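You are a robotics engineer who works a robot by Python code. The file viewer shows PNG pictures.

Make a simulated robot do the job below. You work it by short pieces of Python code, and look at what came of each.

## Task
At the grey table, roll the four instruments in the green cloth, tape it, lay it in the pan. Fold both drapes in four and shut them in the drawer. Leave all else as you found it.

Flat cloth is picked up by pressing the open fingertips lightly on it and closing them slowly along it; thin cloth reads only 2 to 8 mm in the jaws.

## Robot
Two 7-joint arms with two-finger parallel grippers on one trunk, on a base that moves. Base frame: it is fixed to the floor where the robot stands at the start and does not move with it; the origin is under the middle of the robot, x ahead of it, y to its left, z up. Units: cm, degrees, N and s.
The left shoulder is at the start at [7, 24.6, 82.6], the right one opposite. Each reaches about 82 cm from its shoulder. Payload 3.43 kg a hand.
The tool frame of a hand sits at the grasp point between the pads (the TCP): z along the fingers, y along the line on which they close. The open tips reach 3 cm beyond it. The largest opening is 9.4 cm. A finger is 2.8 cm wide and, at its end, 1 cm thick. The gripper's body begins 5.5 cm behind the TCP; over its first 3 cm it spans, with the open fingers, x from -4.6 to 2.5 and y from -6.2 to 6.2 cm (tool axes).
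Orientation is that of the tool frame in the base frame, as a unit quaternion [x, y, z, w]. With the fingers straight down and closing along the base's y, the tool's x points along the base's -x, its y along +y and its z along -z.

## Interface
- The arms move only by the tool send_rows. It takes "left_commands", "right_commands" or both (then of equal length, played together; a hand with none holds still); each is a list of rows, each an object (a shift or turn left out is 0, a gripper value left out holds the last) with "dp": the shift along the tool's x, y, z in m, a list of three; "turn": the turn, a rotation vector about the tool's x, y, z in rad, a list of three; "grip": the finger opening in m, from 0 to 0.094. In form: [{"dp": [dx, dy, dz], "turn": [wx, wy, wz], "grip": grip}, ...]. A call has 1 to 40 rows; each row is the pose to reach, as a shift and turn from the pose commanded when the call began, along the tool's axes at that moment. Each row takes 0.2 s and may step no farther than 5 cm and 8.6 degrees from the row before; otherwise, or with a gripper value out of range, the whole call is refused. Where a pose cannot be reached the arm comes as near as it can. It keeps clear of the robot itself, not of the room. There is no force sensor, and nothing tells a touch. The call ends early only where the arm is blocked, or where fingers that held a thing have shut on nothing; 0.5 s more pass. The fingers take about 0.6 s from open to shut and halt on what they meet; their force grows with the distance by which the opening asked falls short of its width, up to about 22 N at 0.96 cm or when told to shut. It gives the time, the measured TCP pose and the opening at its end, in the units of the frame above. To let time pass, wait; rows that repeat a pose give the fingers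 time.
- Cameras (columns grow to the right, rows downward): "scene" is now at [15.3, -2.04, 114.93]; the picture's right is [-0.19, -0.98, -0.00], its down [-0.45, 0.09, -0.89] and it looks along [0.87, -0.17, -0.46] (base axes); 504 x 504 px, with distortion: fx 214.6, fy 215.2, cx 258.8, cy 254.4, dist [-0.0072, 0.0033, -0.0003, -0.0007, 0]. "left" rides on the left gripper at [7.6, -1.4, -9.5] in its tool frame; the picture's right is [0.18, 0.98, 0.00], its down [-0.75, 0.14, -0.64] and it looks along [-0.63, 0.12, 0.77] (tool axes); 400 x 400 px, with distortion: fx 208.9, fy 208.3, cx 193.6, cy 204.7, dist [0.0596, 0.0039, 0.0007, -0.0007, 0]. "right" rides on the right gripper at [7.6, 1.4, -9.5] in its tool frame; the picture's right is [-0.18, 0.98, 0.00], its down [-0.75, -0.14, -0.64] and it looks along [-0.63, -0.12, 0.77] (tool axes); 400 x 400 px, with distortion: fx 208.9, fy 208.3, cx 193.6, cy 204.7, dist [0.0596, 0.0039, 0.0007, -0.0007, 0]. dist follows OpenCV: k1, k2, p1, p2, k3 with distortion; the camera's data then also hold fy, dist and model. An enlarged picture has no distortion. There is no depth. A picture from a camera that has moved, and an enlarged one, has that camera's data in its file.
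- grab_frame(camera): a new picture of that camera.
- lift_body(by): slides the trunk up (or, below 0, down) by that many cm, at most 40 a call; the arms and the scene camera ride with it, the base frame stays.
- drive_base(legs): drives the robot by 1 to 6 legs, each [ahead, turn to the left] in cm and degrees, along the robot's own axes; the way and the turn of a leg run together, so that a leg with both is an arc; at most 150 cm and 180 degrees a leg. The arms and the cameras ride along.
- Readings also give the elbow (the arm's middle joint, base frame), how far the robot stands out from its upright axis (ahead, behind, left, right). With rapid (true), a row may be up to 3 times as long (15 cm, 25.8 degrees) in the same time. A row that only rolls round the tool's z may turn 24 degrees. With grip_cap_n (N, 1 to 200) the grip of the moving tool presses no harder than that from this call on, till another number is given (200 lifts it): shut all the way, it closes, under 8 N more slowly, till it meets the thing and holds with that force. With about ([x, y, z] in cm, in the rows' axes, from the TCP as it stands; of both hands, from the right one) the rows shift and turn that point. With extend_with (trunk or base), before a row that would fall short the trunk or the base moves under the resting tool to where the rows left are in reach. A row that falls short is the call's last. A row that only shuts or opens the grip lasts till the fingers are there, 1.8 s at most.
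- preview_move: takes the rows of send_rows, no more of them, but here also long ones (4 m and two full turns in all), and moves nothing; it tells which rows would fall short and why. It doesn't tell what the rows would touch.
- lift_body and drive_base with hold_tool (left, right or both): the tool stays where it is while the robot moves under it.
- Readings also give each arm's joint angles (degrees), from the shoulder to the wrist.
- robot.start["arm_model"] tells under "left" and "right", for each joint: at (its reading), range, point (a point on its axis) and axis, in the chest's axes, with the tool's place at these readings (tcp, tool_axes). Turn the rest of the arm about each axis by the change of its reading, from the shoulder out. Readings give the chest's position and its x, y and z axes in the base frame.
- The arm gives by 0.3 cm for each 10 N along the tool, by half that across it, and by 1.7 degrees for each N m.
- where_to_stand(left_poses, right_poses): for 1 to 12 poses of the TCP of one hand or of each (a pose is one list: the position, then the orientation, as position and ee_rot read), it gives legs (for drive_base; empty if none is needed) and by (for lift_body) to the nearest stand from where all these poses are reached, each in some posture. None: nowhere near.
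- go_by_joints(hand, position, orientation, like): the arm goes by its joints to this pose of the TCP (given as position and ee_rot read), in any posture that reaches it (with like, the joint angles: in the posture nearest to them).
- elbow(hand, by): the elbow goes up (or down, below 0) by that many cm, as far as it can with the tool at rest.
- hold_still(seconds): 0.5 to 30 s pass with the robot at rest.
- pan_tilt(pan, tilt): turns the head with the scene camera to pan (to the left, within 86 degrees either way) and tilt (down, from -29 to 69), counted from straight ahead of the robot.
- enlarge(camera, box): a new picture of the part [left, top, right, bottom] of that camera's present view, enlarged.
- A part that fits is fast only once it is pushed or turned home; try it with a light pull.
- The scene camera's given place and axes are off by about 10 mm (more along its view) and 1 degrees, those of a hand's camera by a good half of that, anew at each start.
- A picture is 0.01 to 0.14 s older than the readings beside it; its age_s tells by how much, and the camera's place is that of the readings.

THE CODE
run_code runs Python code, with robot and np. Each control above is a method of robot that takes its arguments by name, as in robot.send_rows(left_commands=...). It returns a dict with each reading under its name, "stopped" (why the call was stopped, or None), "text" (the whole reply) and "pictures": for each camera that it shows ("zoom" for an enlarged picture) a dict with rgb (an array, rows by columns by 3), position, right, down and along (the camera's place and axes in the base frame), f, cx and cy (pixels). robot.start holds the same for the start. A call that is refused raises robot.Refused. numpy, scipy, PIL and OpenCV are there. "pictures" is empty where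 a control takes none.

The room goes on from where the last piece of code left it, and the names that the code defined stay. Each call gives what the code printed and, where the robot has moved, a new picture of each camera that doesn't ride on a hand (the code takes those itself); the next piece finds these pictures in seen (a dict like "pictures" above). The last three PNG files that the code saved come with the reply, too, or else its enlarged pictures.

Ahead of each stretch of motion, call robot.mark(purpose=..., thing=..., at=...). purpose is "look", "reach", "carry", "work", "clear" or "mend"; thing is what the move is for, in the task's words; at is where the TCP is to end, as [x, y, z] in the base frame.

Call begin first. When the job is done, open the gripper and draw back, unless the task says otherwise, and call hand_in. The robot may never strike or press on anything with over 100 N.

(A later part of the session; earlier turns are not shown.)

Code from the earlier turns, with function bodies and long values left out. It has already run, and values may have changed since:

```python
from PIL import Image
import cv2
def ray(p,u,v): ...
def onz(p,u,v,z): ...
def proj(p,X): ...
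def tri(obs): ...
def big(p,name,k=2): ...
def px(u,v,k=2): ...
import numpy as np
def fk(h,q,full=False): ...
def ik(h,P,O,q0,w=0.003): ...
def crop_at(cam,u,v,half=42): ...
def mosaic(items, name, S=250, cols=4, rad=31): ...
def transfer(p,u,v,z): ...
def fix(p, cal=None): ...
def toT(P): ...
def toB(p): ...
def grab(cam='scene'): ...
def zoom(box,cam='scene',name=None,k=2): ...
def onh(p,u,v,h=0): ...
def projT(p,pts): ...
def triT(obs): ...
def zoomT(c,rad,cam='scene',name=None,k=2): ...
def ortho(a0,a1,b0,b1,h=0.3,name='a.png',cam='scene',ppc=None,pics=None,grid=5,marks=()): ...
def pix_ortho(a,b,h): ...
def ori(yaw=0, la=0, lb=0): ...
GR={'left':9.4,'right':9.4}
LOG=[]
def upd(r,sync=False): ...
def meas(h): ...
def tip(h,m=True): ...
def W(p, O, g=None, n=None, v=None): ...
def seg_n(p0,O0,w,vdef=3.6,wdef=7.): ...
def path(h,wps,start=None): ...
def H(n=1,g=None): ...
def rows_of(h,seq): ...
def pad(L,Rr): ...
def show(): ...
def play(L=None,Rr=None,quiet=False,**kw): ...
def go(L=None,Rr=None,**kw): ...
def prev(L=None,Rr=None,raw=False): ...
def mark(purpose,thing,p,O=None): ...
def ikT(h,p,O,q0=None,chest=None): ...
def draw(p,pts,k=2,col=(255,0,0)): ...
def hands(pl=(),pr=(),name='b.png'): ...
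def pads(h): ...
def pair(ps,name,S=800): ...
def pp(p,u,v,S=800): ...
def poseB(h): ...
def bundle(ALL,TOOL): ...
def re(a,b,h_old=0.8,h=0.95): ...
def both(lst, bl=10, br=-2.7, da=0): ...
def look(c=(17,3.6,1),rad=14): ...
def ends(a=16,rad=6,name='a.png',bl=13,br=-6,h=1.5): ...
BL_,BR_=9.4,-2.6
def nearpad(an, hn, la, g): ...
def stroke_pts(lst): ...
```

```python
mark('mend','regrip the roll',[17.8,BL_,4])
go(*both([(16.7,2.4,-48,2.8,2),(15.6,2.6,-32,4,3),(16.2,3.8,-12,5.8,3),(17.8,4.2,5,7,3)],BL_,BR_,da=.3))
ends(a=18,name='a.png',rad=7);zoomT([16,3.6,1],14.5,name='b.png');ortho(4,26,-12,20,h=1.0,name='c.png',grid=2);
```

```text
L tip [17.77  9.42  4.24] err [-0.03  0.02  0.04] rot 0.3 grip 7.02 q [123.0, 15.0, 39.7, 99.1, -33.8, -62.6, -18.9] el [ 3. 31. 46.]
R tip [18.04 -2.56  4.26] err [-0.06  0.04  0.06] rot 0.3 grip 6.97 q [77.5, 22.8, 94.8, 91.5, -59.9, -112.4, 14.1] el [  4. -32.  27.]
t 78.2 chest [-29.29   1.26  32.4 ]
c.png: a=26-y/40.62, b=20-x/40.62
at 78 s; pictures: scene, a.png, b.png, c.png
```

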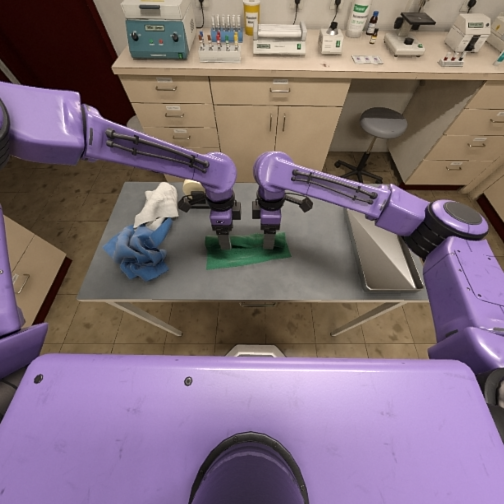

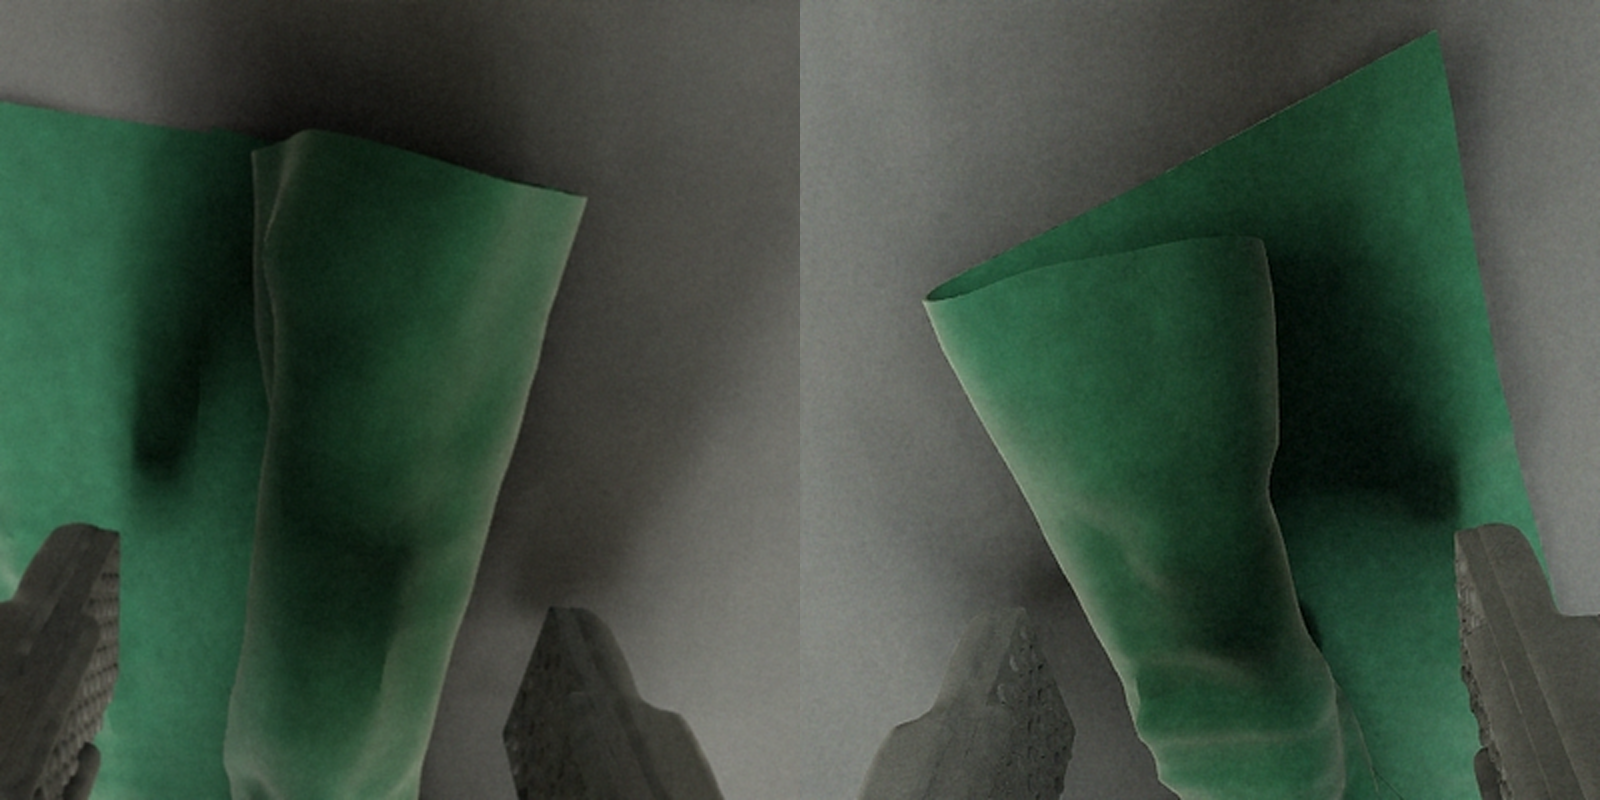

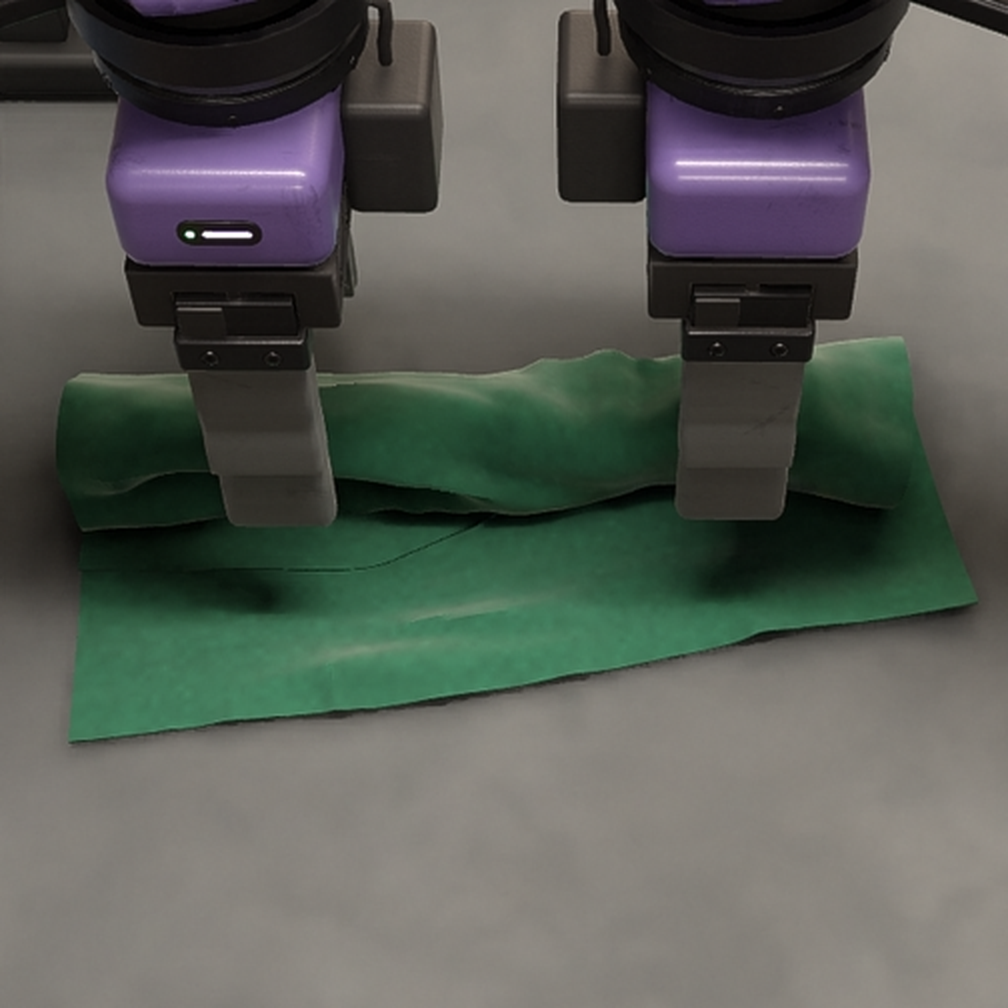

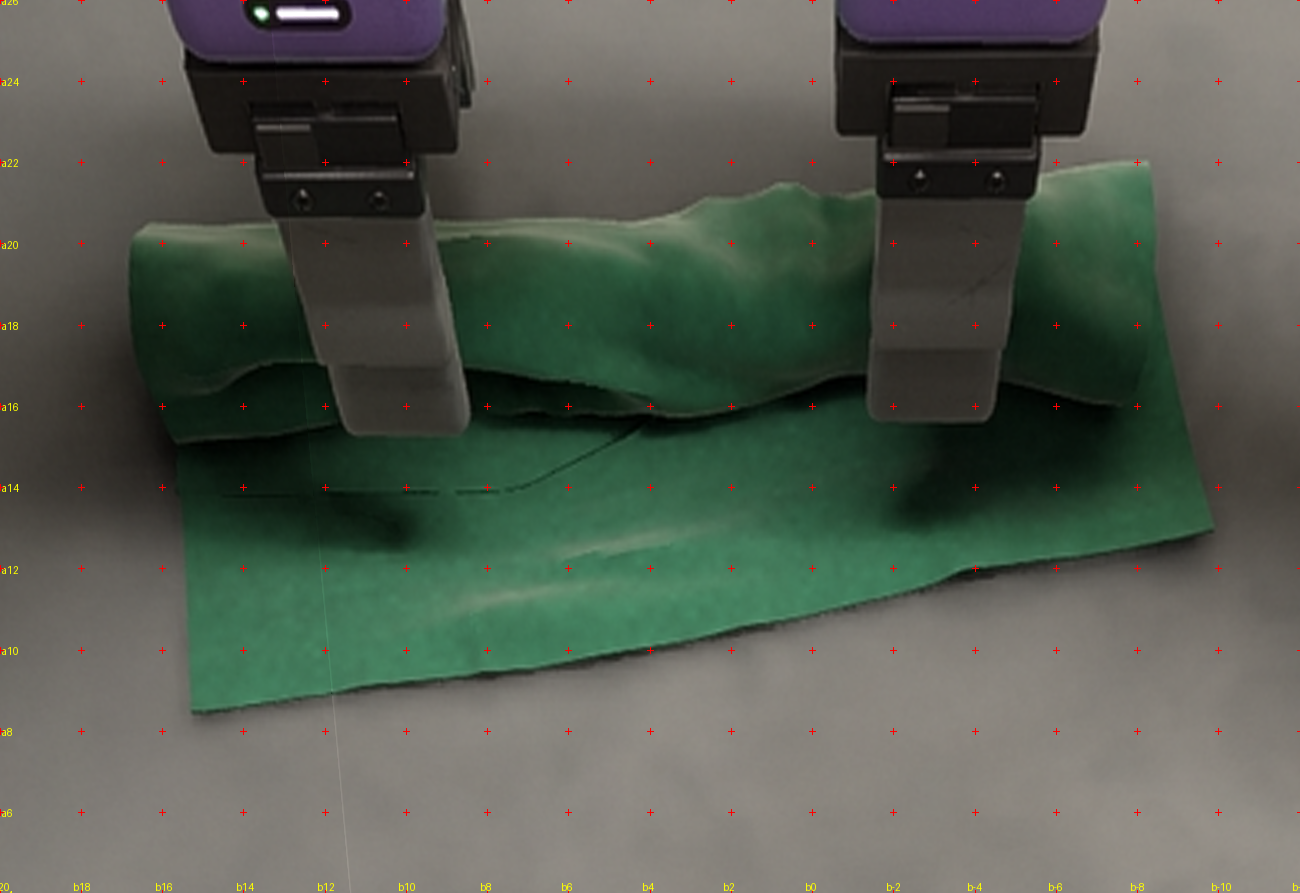

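```python
def two(l,r,bl=None,br=None):
    return [W([a,bl or BL_,h],ori(-90,la),g=g,n=n) for a,h,la,g,n in l],[W([a,br or BR_,h],ori(90,la),g=g,n=n) for a,h,la,g,n in r]
mark('work','roll the green cloth',[17,BL_,.5])
go(*two([(17.8,3,6,None,1),(17.8,.65,6,None,3),(17.1,.45,10,.5,7),(17.1,.45,10,None,2)],[(18.8,3,6,None,1),(18.8,.65,6,None,3),(17.8,.45,10,.5,7),(17.8,.45,10,None,2)]))
ends(a=18,name='a.png',rad=7);zoomT([16,3.6,1],14.5,name='b.png');
```

```text
L tip [17.27  9.43  0.51] err [0.17 0.03 0.06] rot 0.7 grip 1.61 q [116.5, 13.0, 38.9, 93.9, -31.3, -63.6, -21.0] el [ 5. 30. 43.]
R tip [17.66 -2.61  0.49] err [-0.14 -0.01  0.04] rot 0.5 grip 1.87 q [74.1, 20.5, 93.4, 85.3, -59.4, -111.2, 9.4] el [  4. -31.  25.]
t 81.4 chest [-29.31   1.27  32.42]
at 81 s; pictures: scene, a.png, b.png
```

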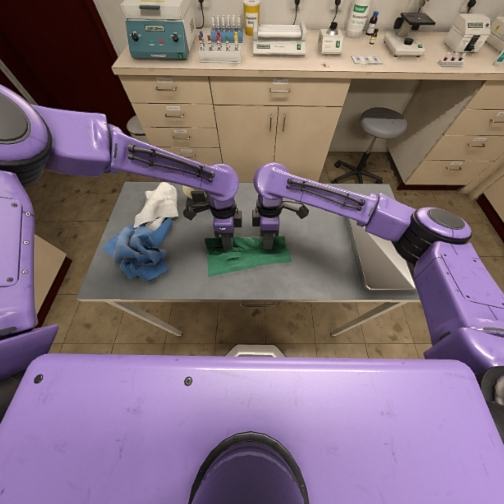

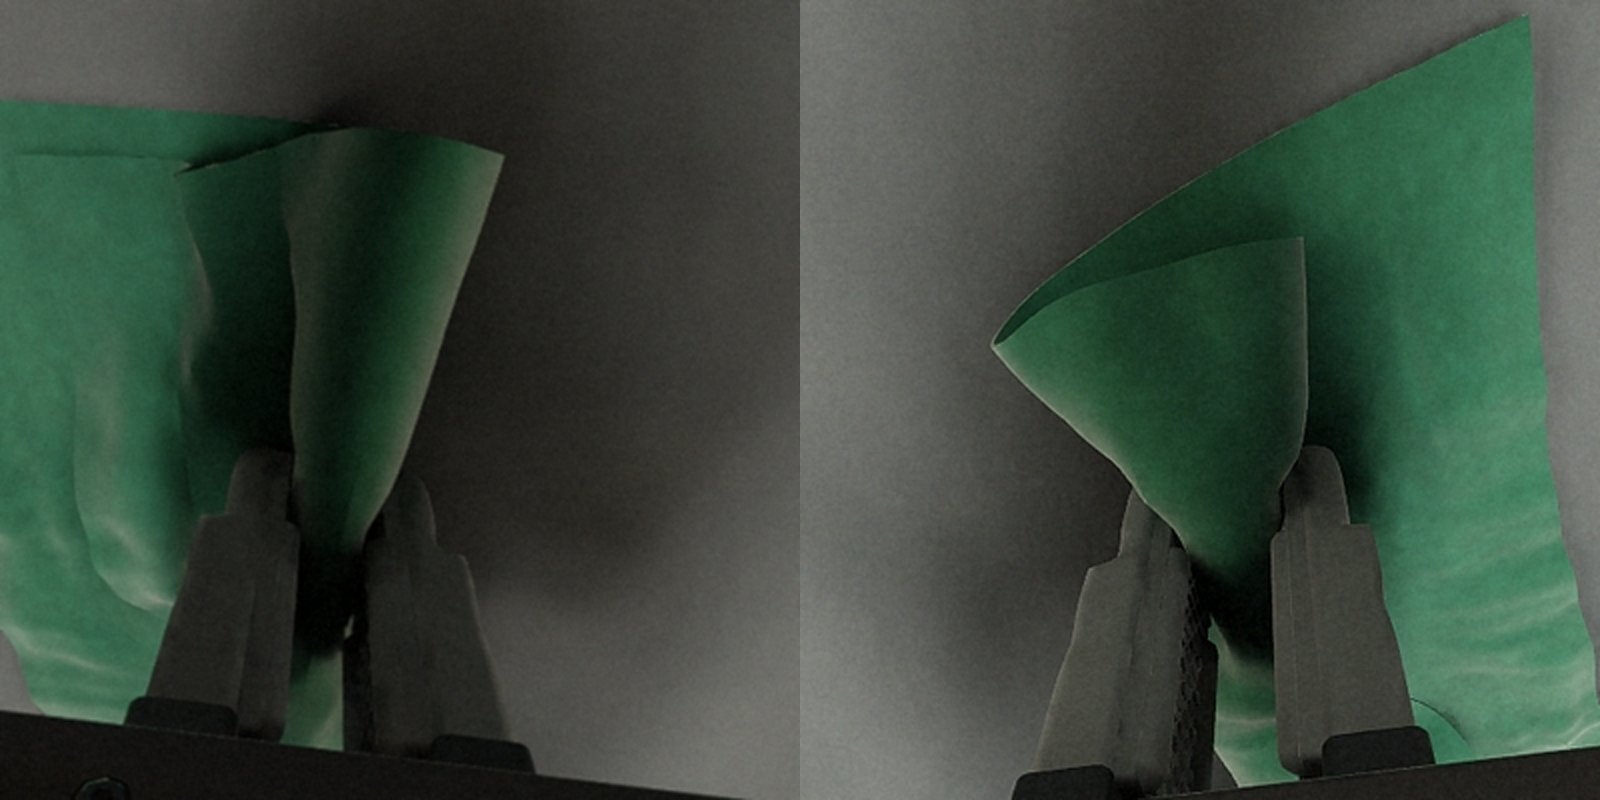

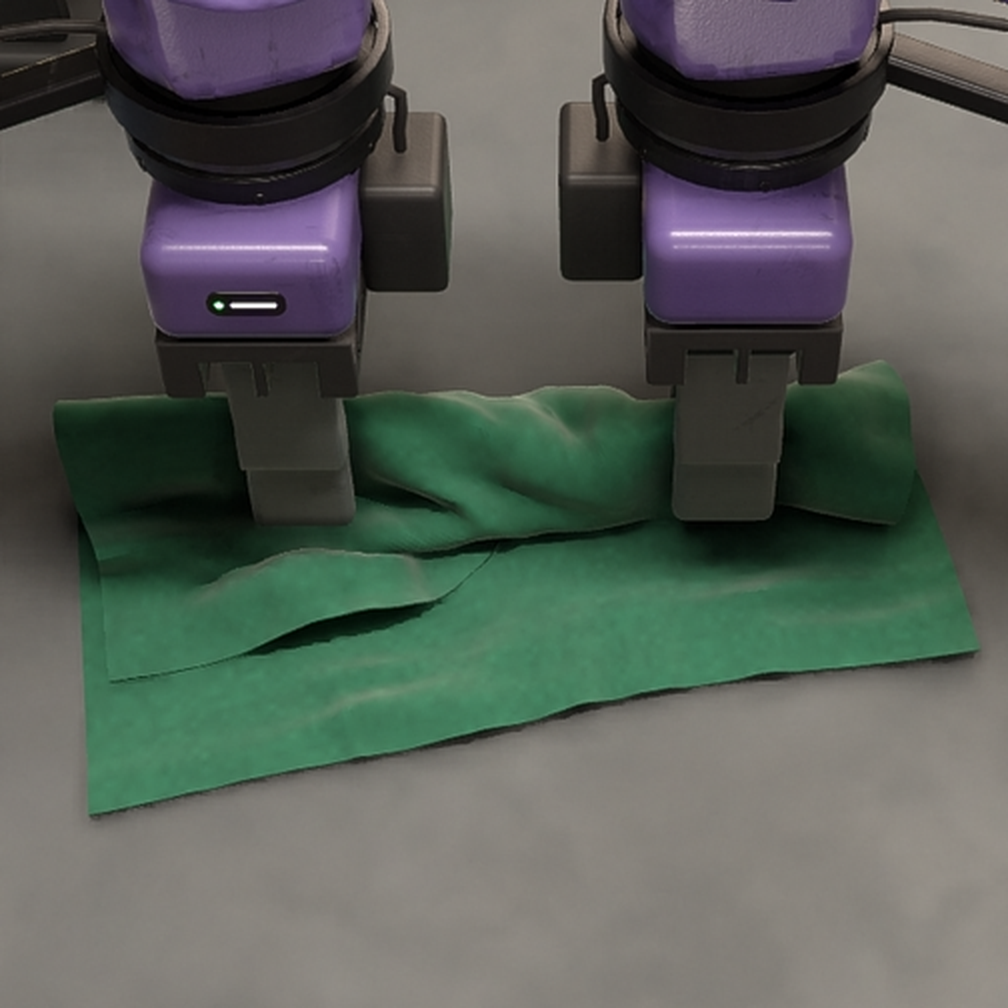

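```python
mark('mend','set the roll back to draw the tail over it',[18.3,4,1.2])
BL_,BR_=4.0,-8.0
go(*two([(18.0,1.0,22,None,4),(18.3,1.25,38,None,3),(19.2,1.7,36,2.7,2),(20.9,1.8,27,3.7,3),(20.9,3.6,10,5,3),(10,4.5,0,3,5)],
        [(18.4,1.0,22,None,4),(18.5,1.3,38,None,3),(19.4,1.8,36,2.9,2),(21.1,1.8,27,3.9,3),(21.1,3.6,10,5,3),(12.5,4.5,0,3,5)]))
def ends(a=16,rad=6,name='a.png',h=1.5):
    l=zoomT([a,tip('left')[1]+3.5,h],rad,'left');r=zoomT([a,tip('right')[1]-3.5,h],rad,'right')
    Image.fromarray(np.hstack([cv2.resize(p['rgb'],(800,800),interpolation=cv2.INTER_CUBIC) for p in(l,r)])).save(name);return l,r
hands(name='a.png');zoomT([14,-2,1],14.5,name='b.png');ortho(2,26,-18,14,h=.3,name='c.png',grid=2);
```

```text
L tip [9.98 4.04 4.52] err [-0.02  0.04  0.02] rot 0.3 grip 3.04 q [133.2, 4.1, 40.7, 114.4, -39.6, -47.4, -4.5] el [ 1. 26. 51.]
R tip [12.48 -8.03  4.51] err [-0.02 -0.03  0.01] rot 0.2 grip 3.01 q [77.2, 38.6, 93.3, 114.6, -65.7, -109.4, 20.2] el [  1. -40.  27.]
t 86.0 chest [-29.29   1.27  32.39]
c.png: a=26-y/40.62, b=14-x/40.62
at 86 s; pictures: scene, a.png, b.png, c.png
```

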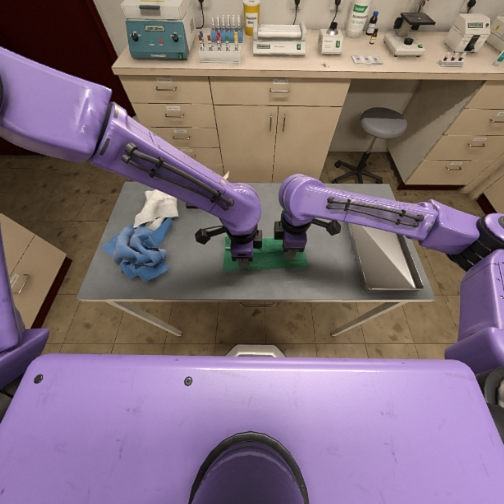

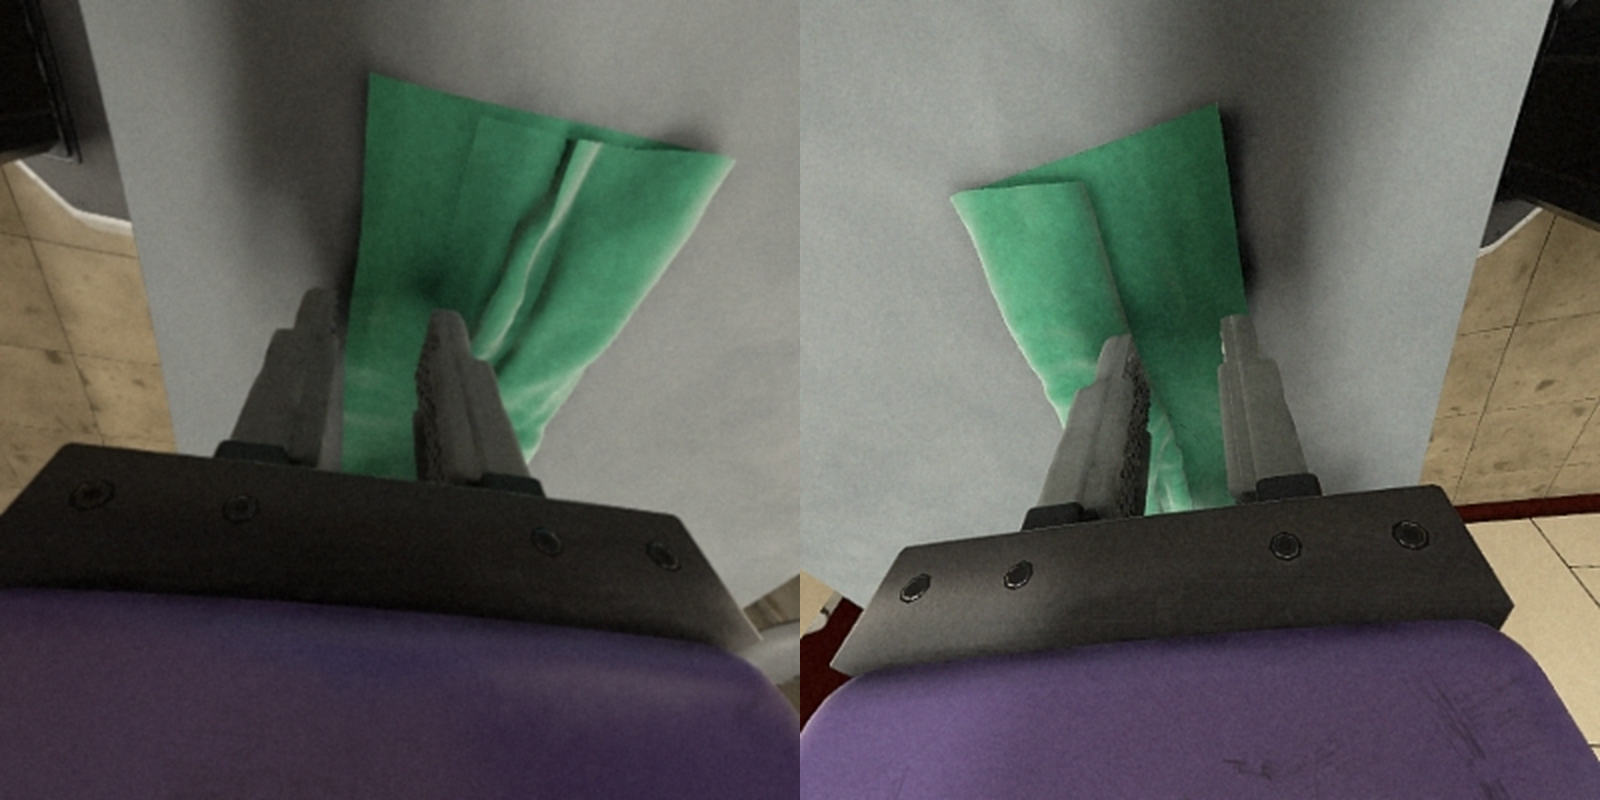

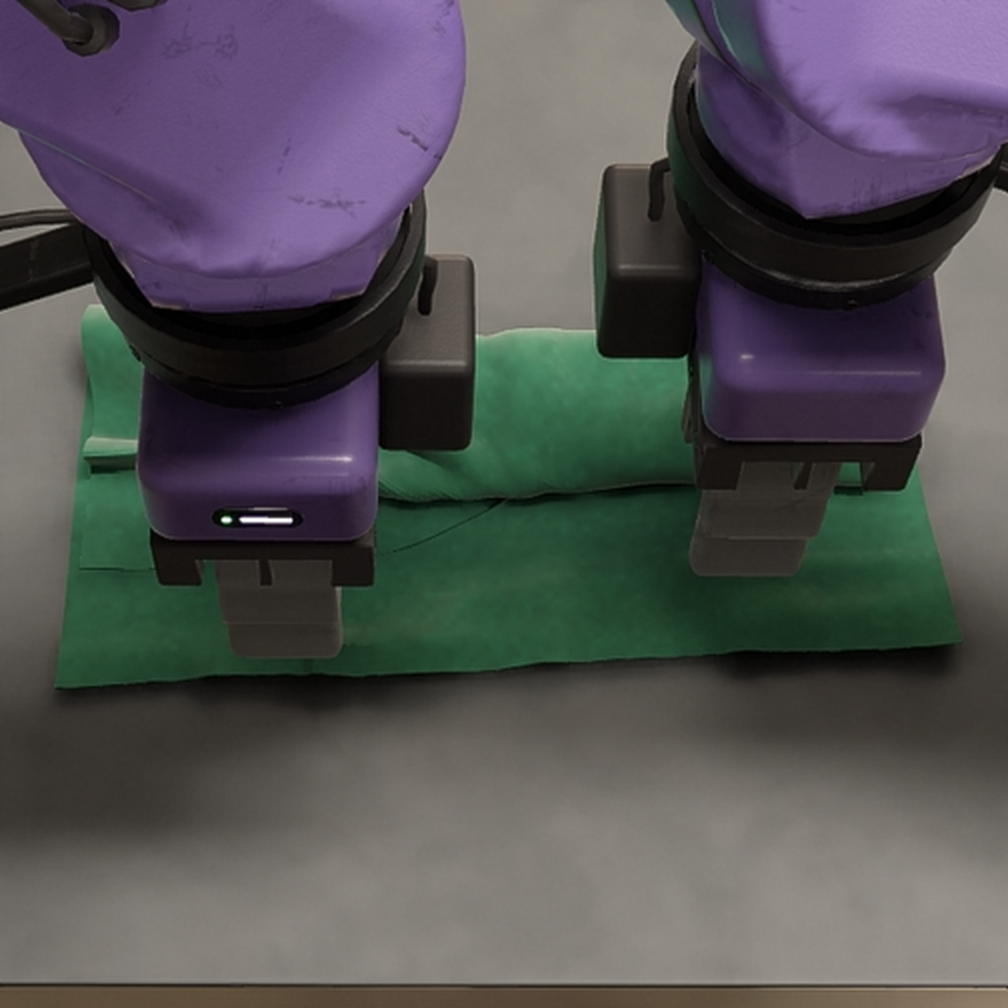

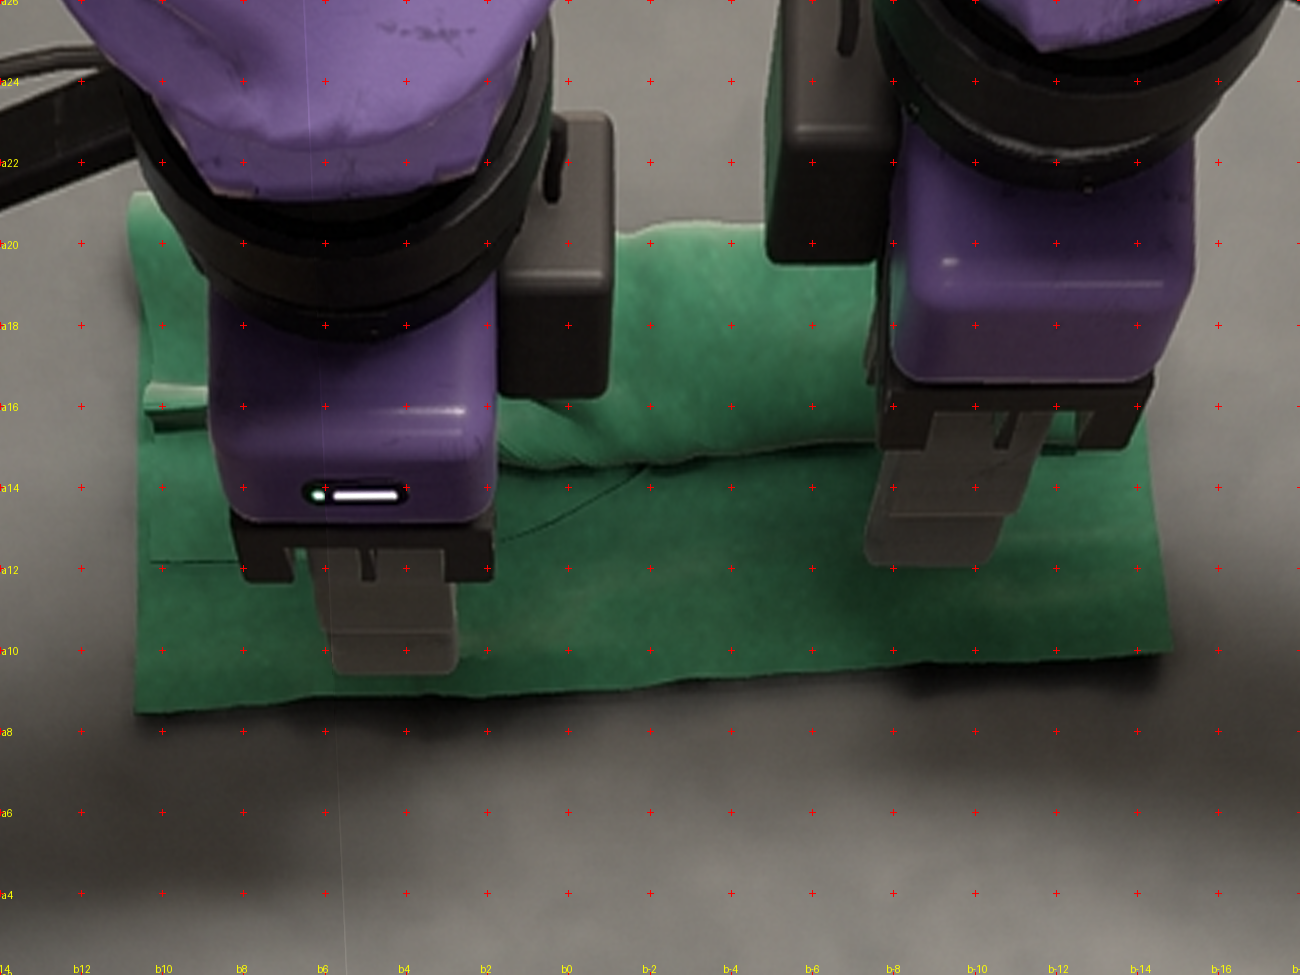

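```python
mark('reach','near edge of the green cloth',[10.8,4,-.3])
go(*two([(10.8,1,-2,2.6,2),(10.8,-.25,-2,None,2),(10.8,-.25,-2,None,1),(11.6,-.25,-2,.8,5),(11.6,-.25,-2,0,2),(11.6,-.25,-2,None,2)],
        [(11.6,1,0,2.8,2),(11.6,-.3,0,None,2),(11.6,-.3,0,None,1),(12.4,-.3,0,.8,5),(12.4,-.3,0,0,2),(12.4,-.3,0,None,2)]),grip_cap_n=200)
ends(a=13,rad=7);zoomT([14,-2,1],14.5,name='b.png');
```

```text
L tip [11.52  3.95  0.09] err [-0.08 -0.05  0.34] rot 0.1 grip 0.0 q [127.6, -1.0, 36.3, 110.1, -45.4, -40.4, -4.5] el [ 2. 23. 48.]
R tip [12.34 -7.97  0.02] err [-0.06  0.03  0.32] rot 0.3 grip 0.2 q [71.7, 37.9, 91.5, 112.6, -74.3, -104.6, 16.9] el [  1. -39.  25.]
t 89.4 chest [-29.46   1.26  32.49]
at 89 s; pictures: scene, a.png, b.png
```

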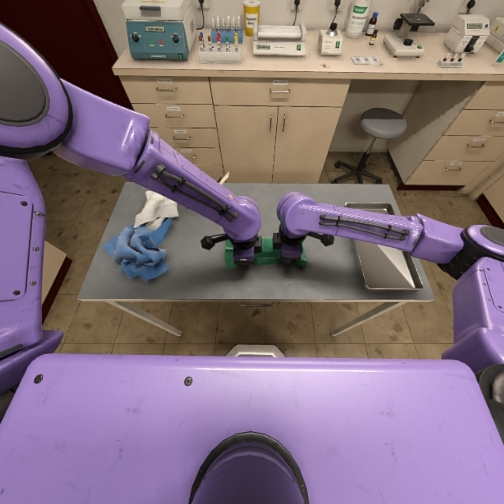

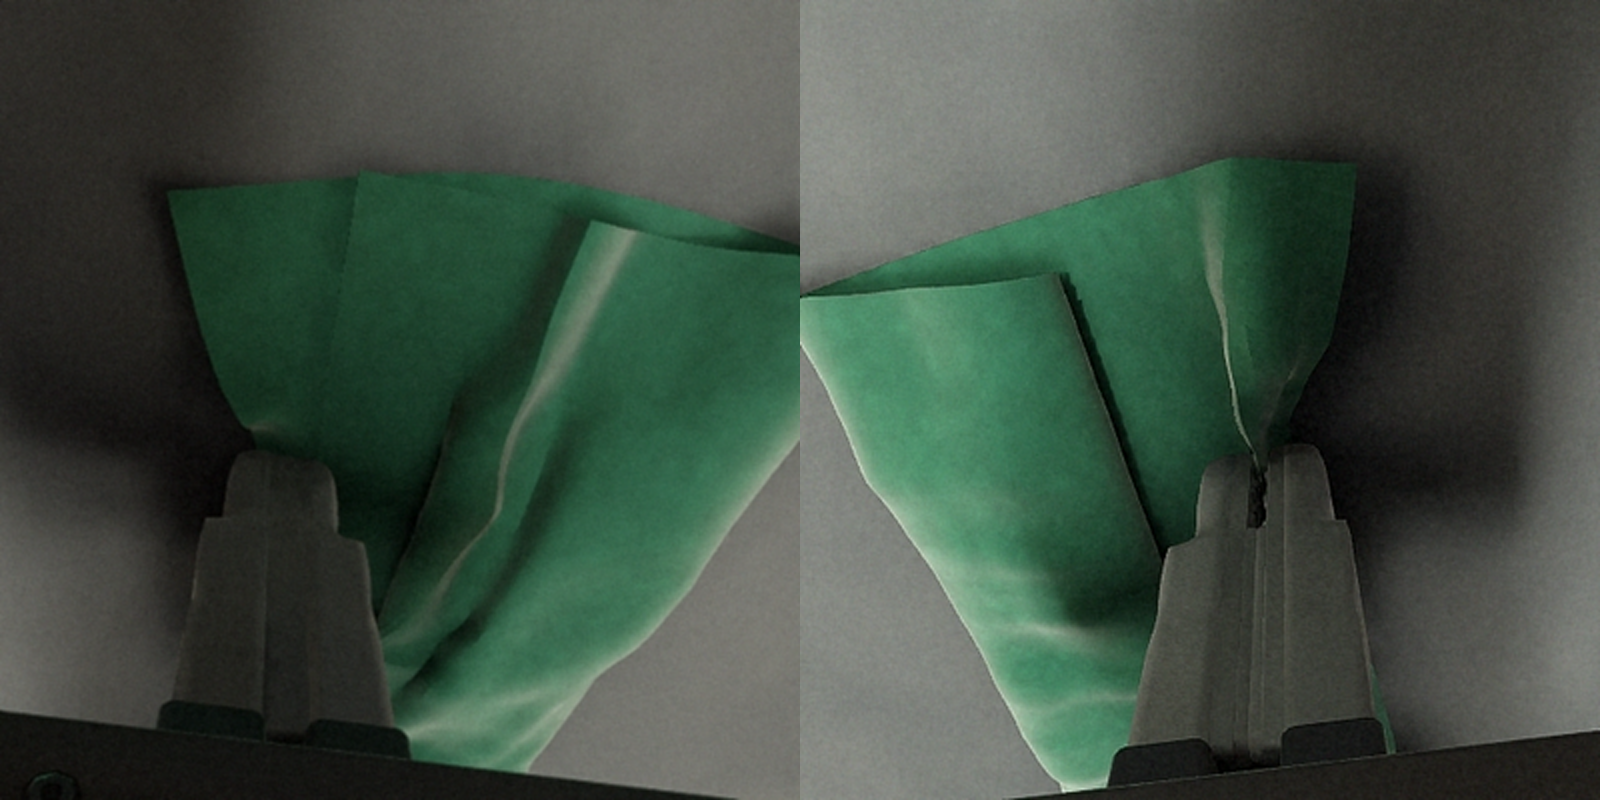

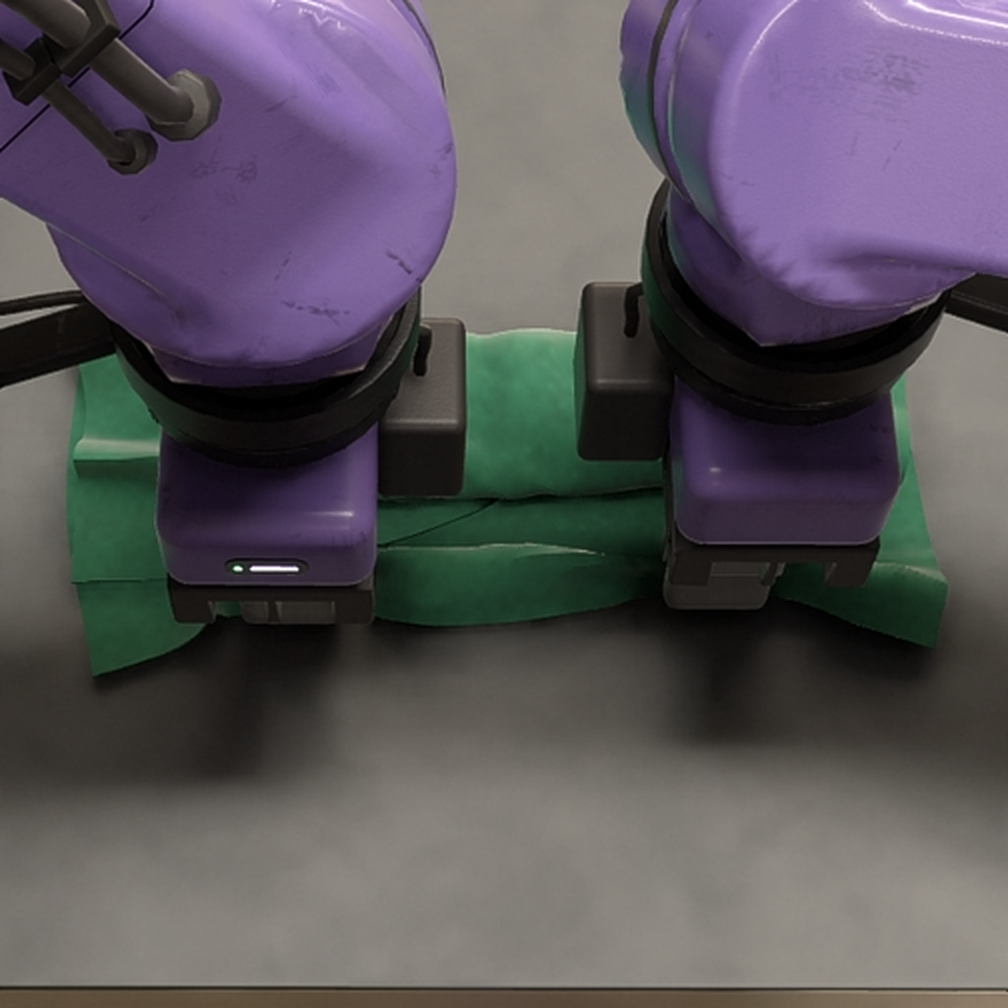

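```python
mark('mend','near edge of the green cloth',[11.4,4,-.3])
Ll,_=two([(11.6,-.1,-2,None,1),(9.8,-.1,-2,None,3),(9.8,.9,0,None,1),(10.85,.9,.5,2.8,2),(10.85,.9,.5,None,1)],[])
go(Ll,quiet=True);ends(a=13,rad=7,name='b.png')
Ll,_=two([(10.85,-.3,.5,None,2),(10.85,-.3,.5,None,1),(11.3,-.3,.5,0,7),(11.3,-.3,.5,None,2)],[])
go(Ll);ends(a=13,rad=7);
```

```text
L tip [11.17  3.95  0.11] err [-0.13 -0.05  0.41] rot 0.4 grip 0.22 q [126.1, 0.7, 37.3, 109.3, -43.5, -43.0, -5.7] el [ 3. 24. 48.]
R tip [12.37 -7.95  0.02] err [-0.03  0.05  0.32] rot 0.3 grip 0.2 q [71.7, 37.9, 91.5, 112.6, -74.4, -104.5, 16.9] el [  1. -39.  25.]
t 94.7 chest [-29.46   1.28  32.47]
at 95 s; pictures: scene, b.png, a.png
```

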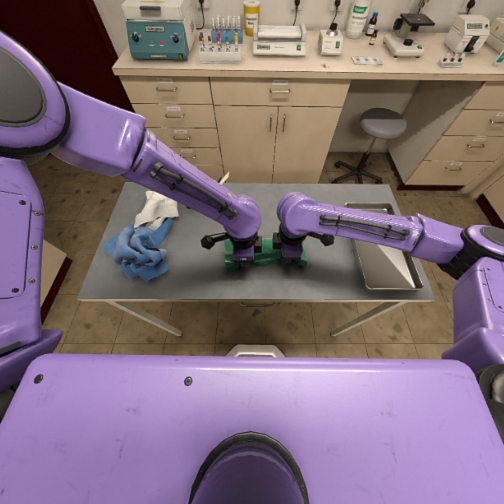

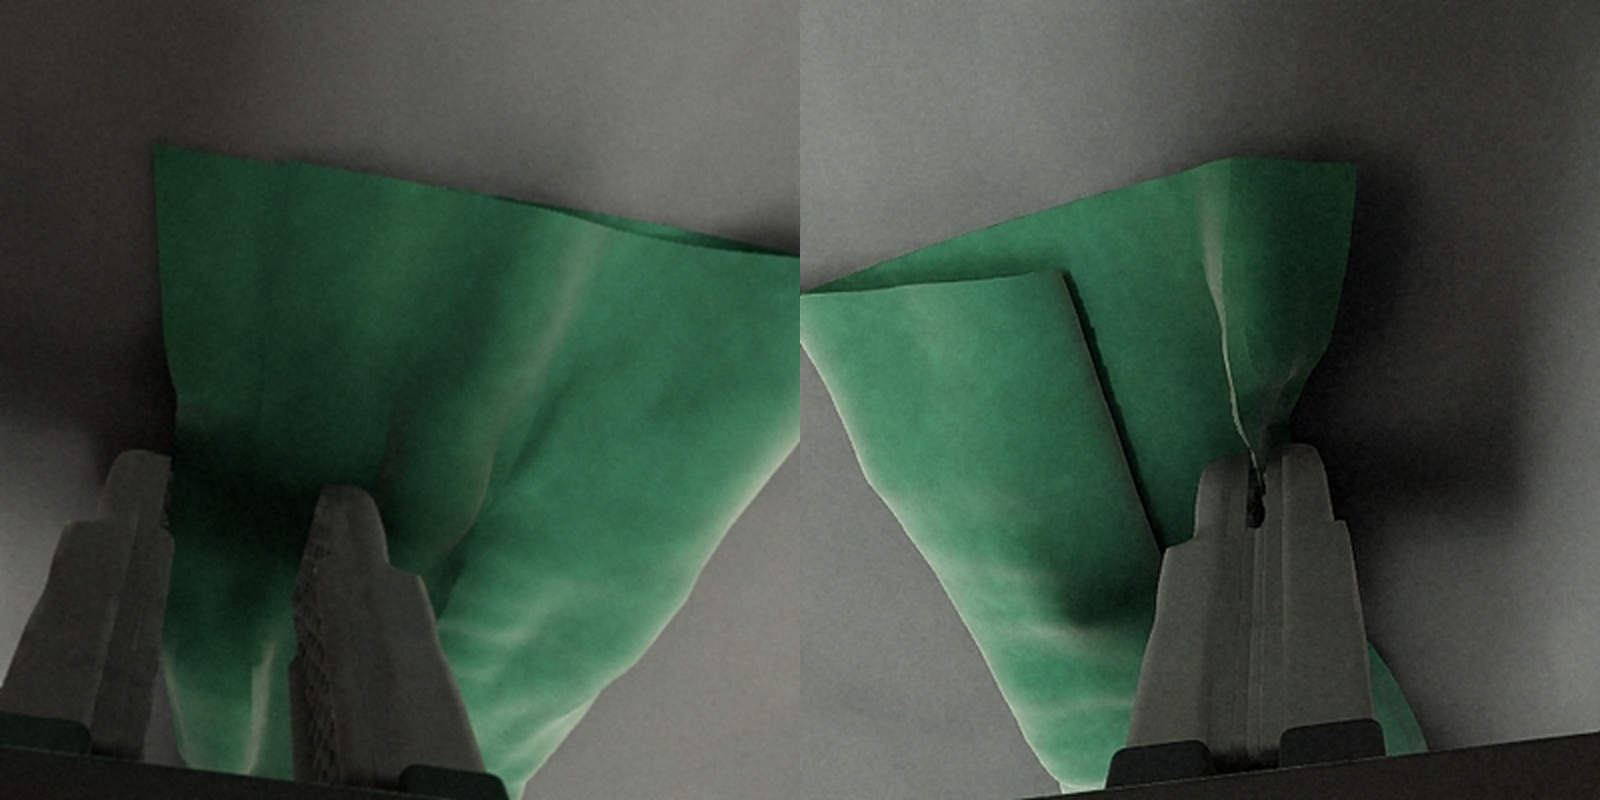

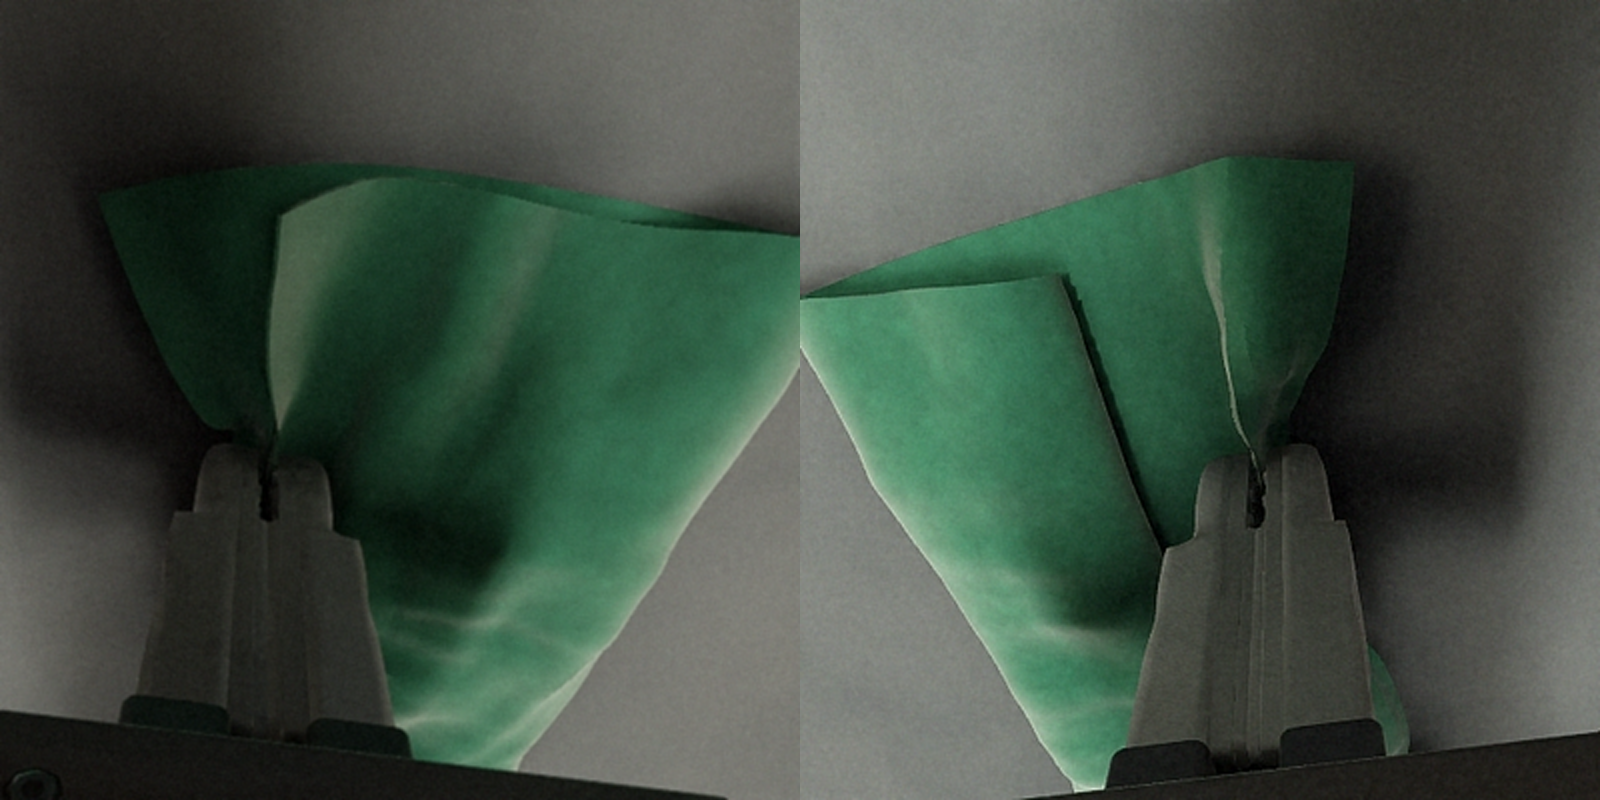

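```python
mark('work','draw the tail over the roll',[12,4,2])
go(*two([(11.9,2,0,None,3)],[(13.0,2,0,None,3)]))
ends(a=13,rad=7);zoomT([14,-2,1],14.5,name='b.png');
```

```text
L tip [11.91  4.02  1.99] err [ 0.01  0.02 -0.01] rot 0.3 grip 0.22 q [128.1, 2.6, 38.6, 109.2, -40.7, -46.3, -7.0] el [ 2. 25. 48.]
R tip [13.05 -8.01  2.04] err [ 0.05 -0.01  0.04] rot 0.1 grip 0.18 q [73.7, 37.9, 93.1, 112.6, -70.5, -107.2, 17.7] el [  1. -39.  26.]
t 95.9 chest [-29.26   1.27  32.47]
at 96 s; pictures: scene, a.png, b.png
```

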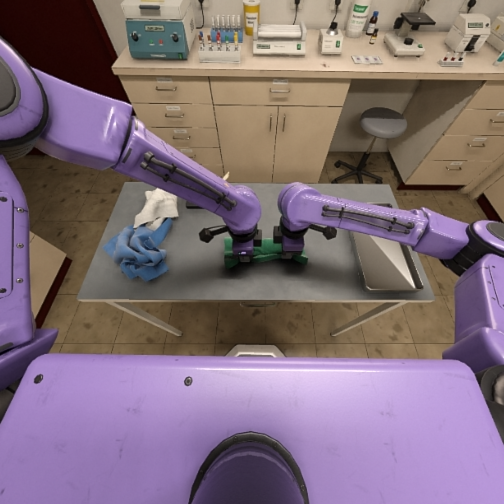

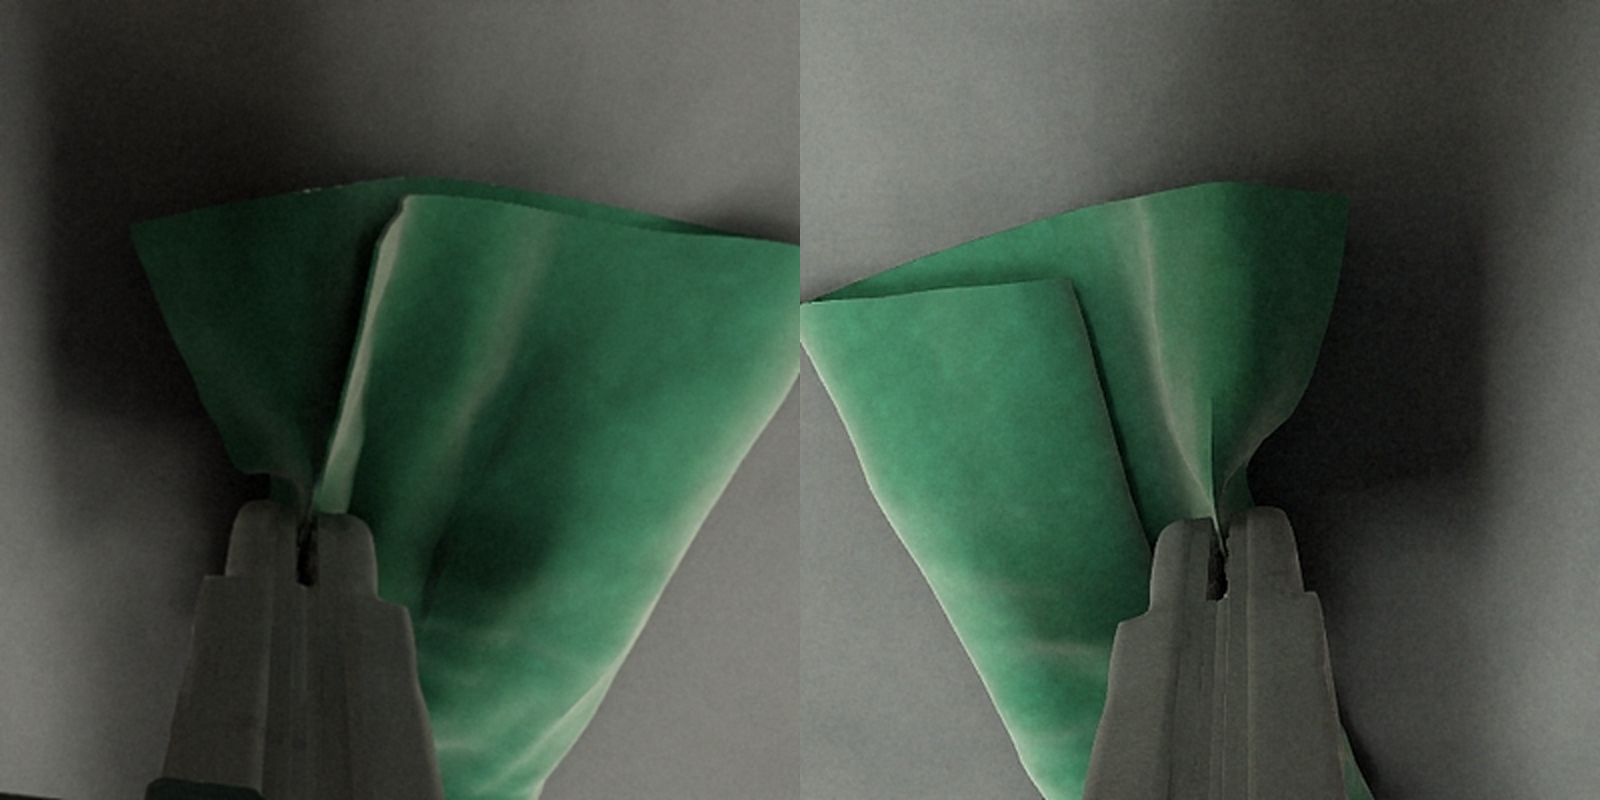

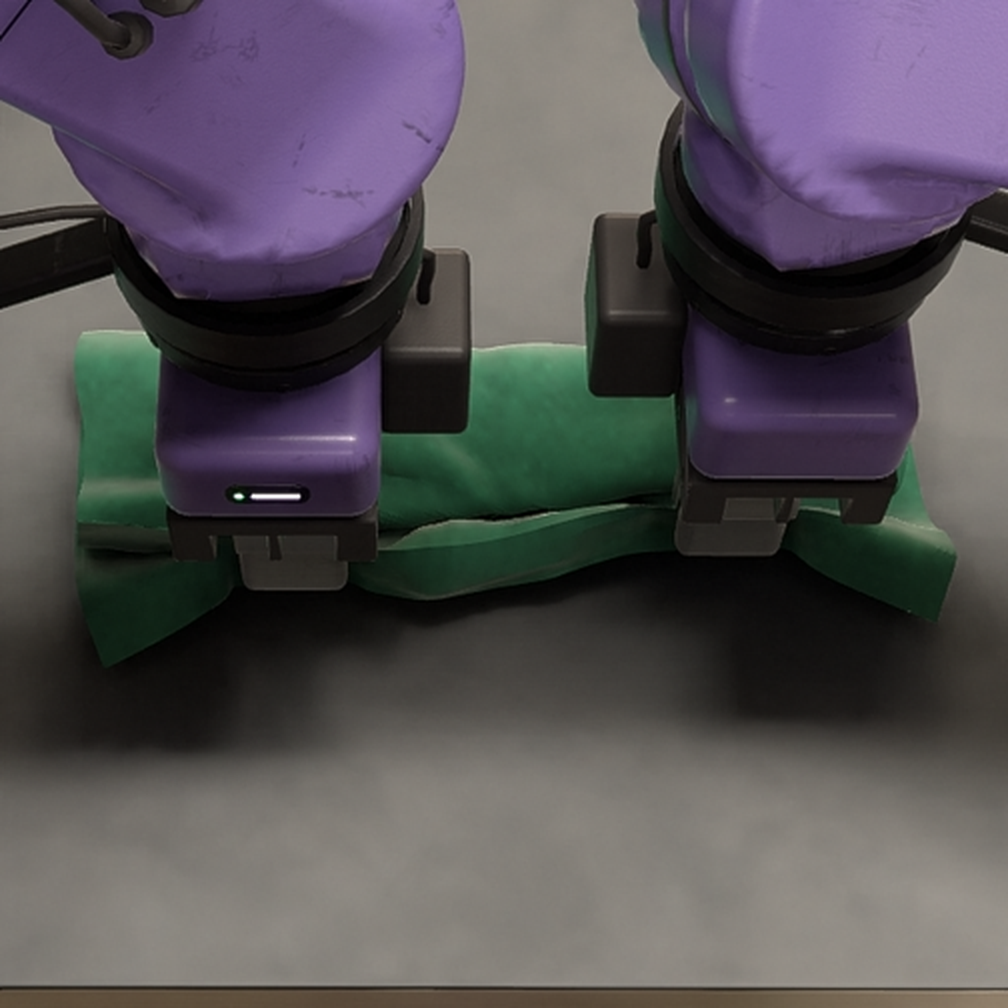

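```python
mark('mend','left corner of the tail',[11,8.3,3])
go([W([12.2,4,1],ori(-90),n=2),W([12.2,4,1],ori(-90),g=2.2,n=1),H(1),W([12.2,4.5,3.6],ori(-90),n=2),W([11,8.3,3.2],ori(-90),g=2.6,n=2)])
l,r_=ends(a=12,rad=6);ortho(5,21,-6,14,h=.4,name='b.png',cam='left',grid=1,ppc=50);
```

```text
L tip [10.95  8.28  3.17] err [-0.05 -0.02 -0.03] rot 0.2 grip 2.62 q [132.7, 9.3, 35.5, 116.8, -43.4, -45.0, -8.8] el [ 1. 28. 50.]
R tip [13.03 -8.01  2.01] err [ 0.03 -0.01  0.01] rot 0.3 grip 0.18 q [73.7, 37.9, 93.1, 112.6, -70.5, -107.3, 17.8] el [  1. -39.  26.]
t 98.3 chest [-29.29   1.25  32.4 ]
b.png: a=21-y/50.00, b=14-x/50.00
at 98 s; pictures: scene, a.png, b.png
```

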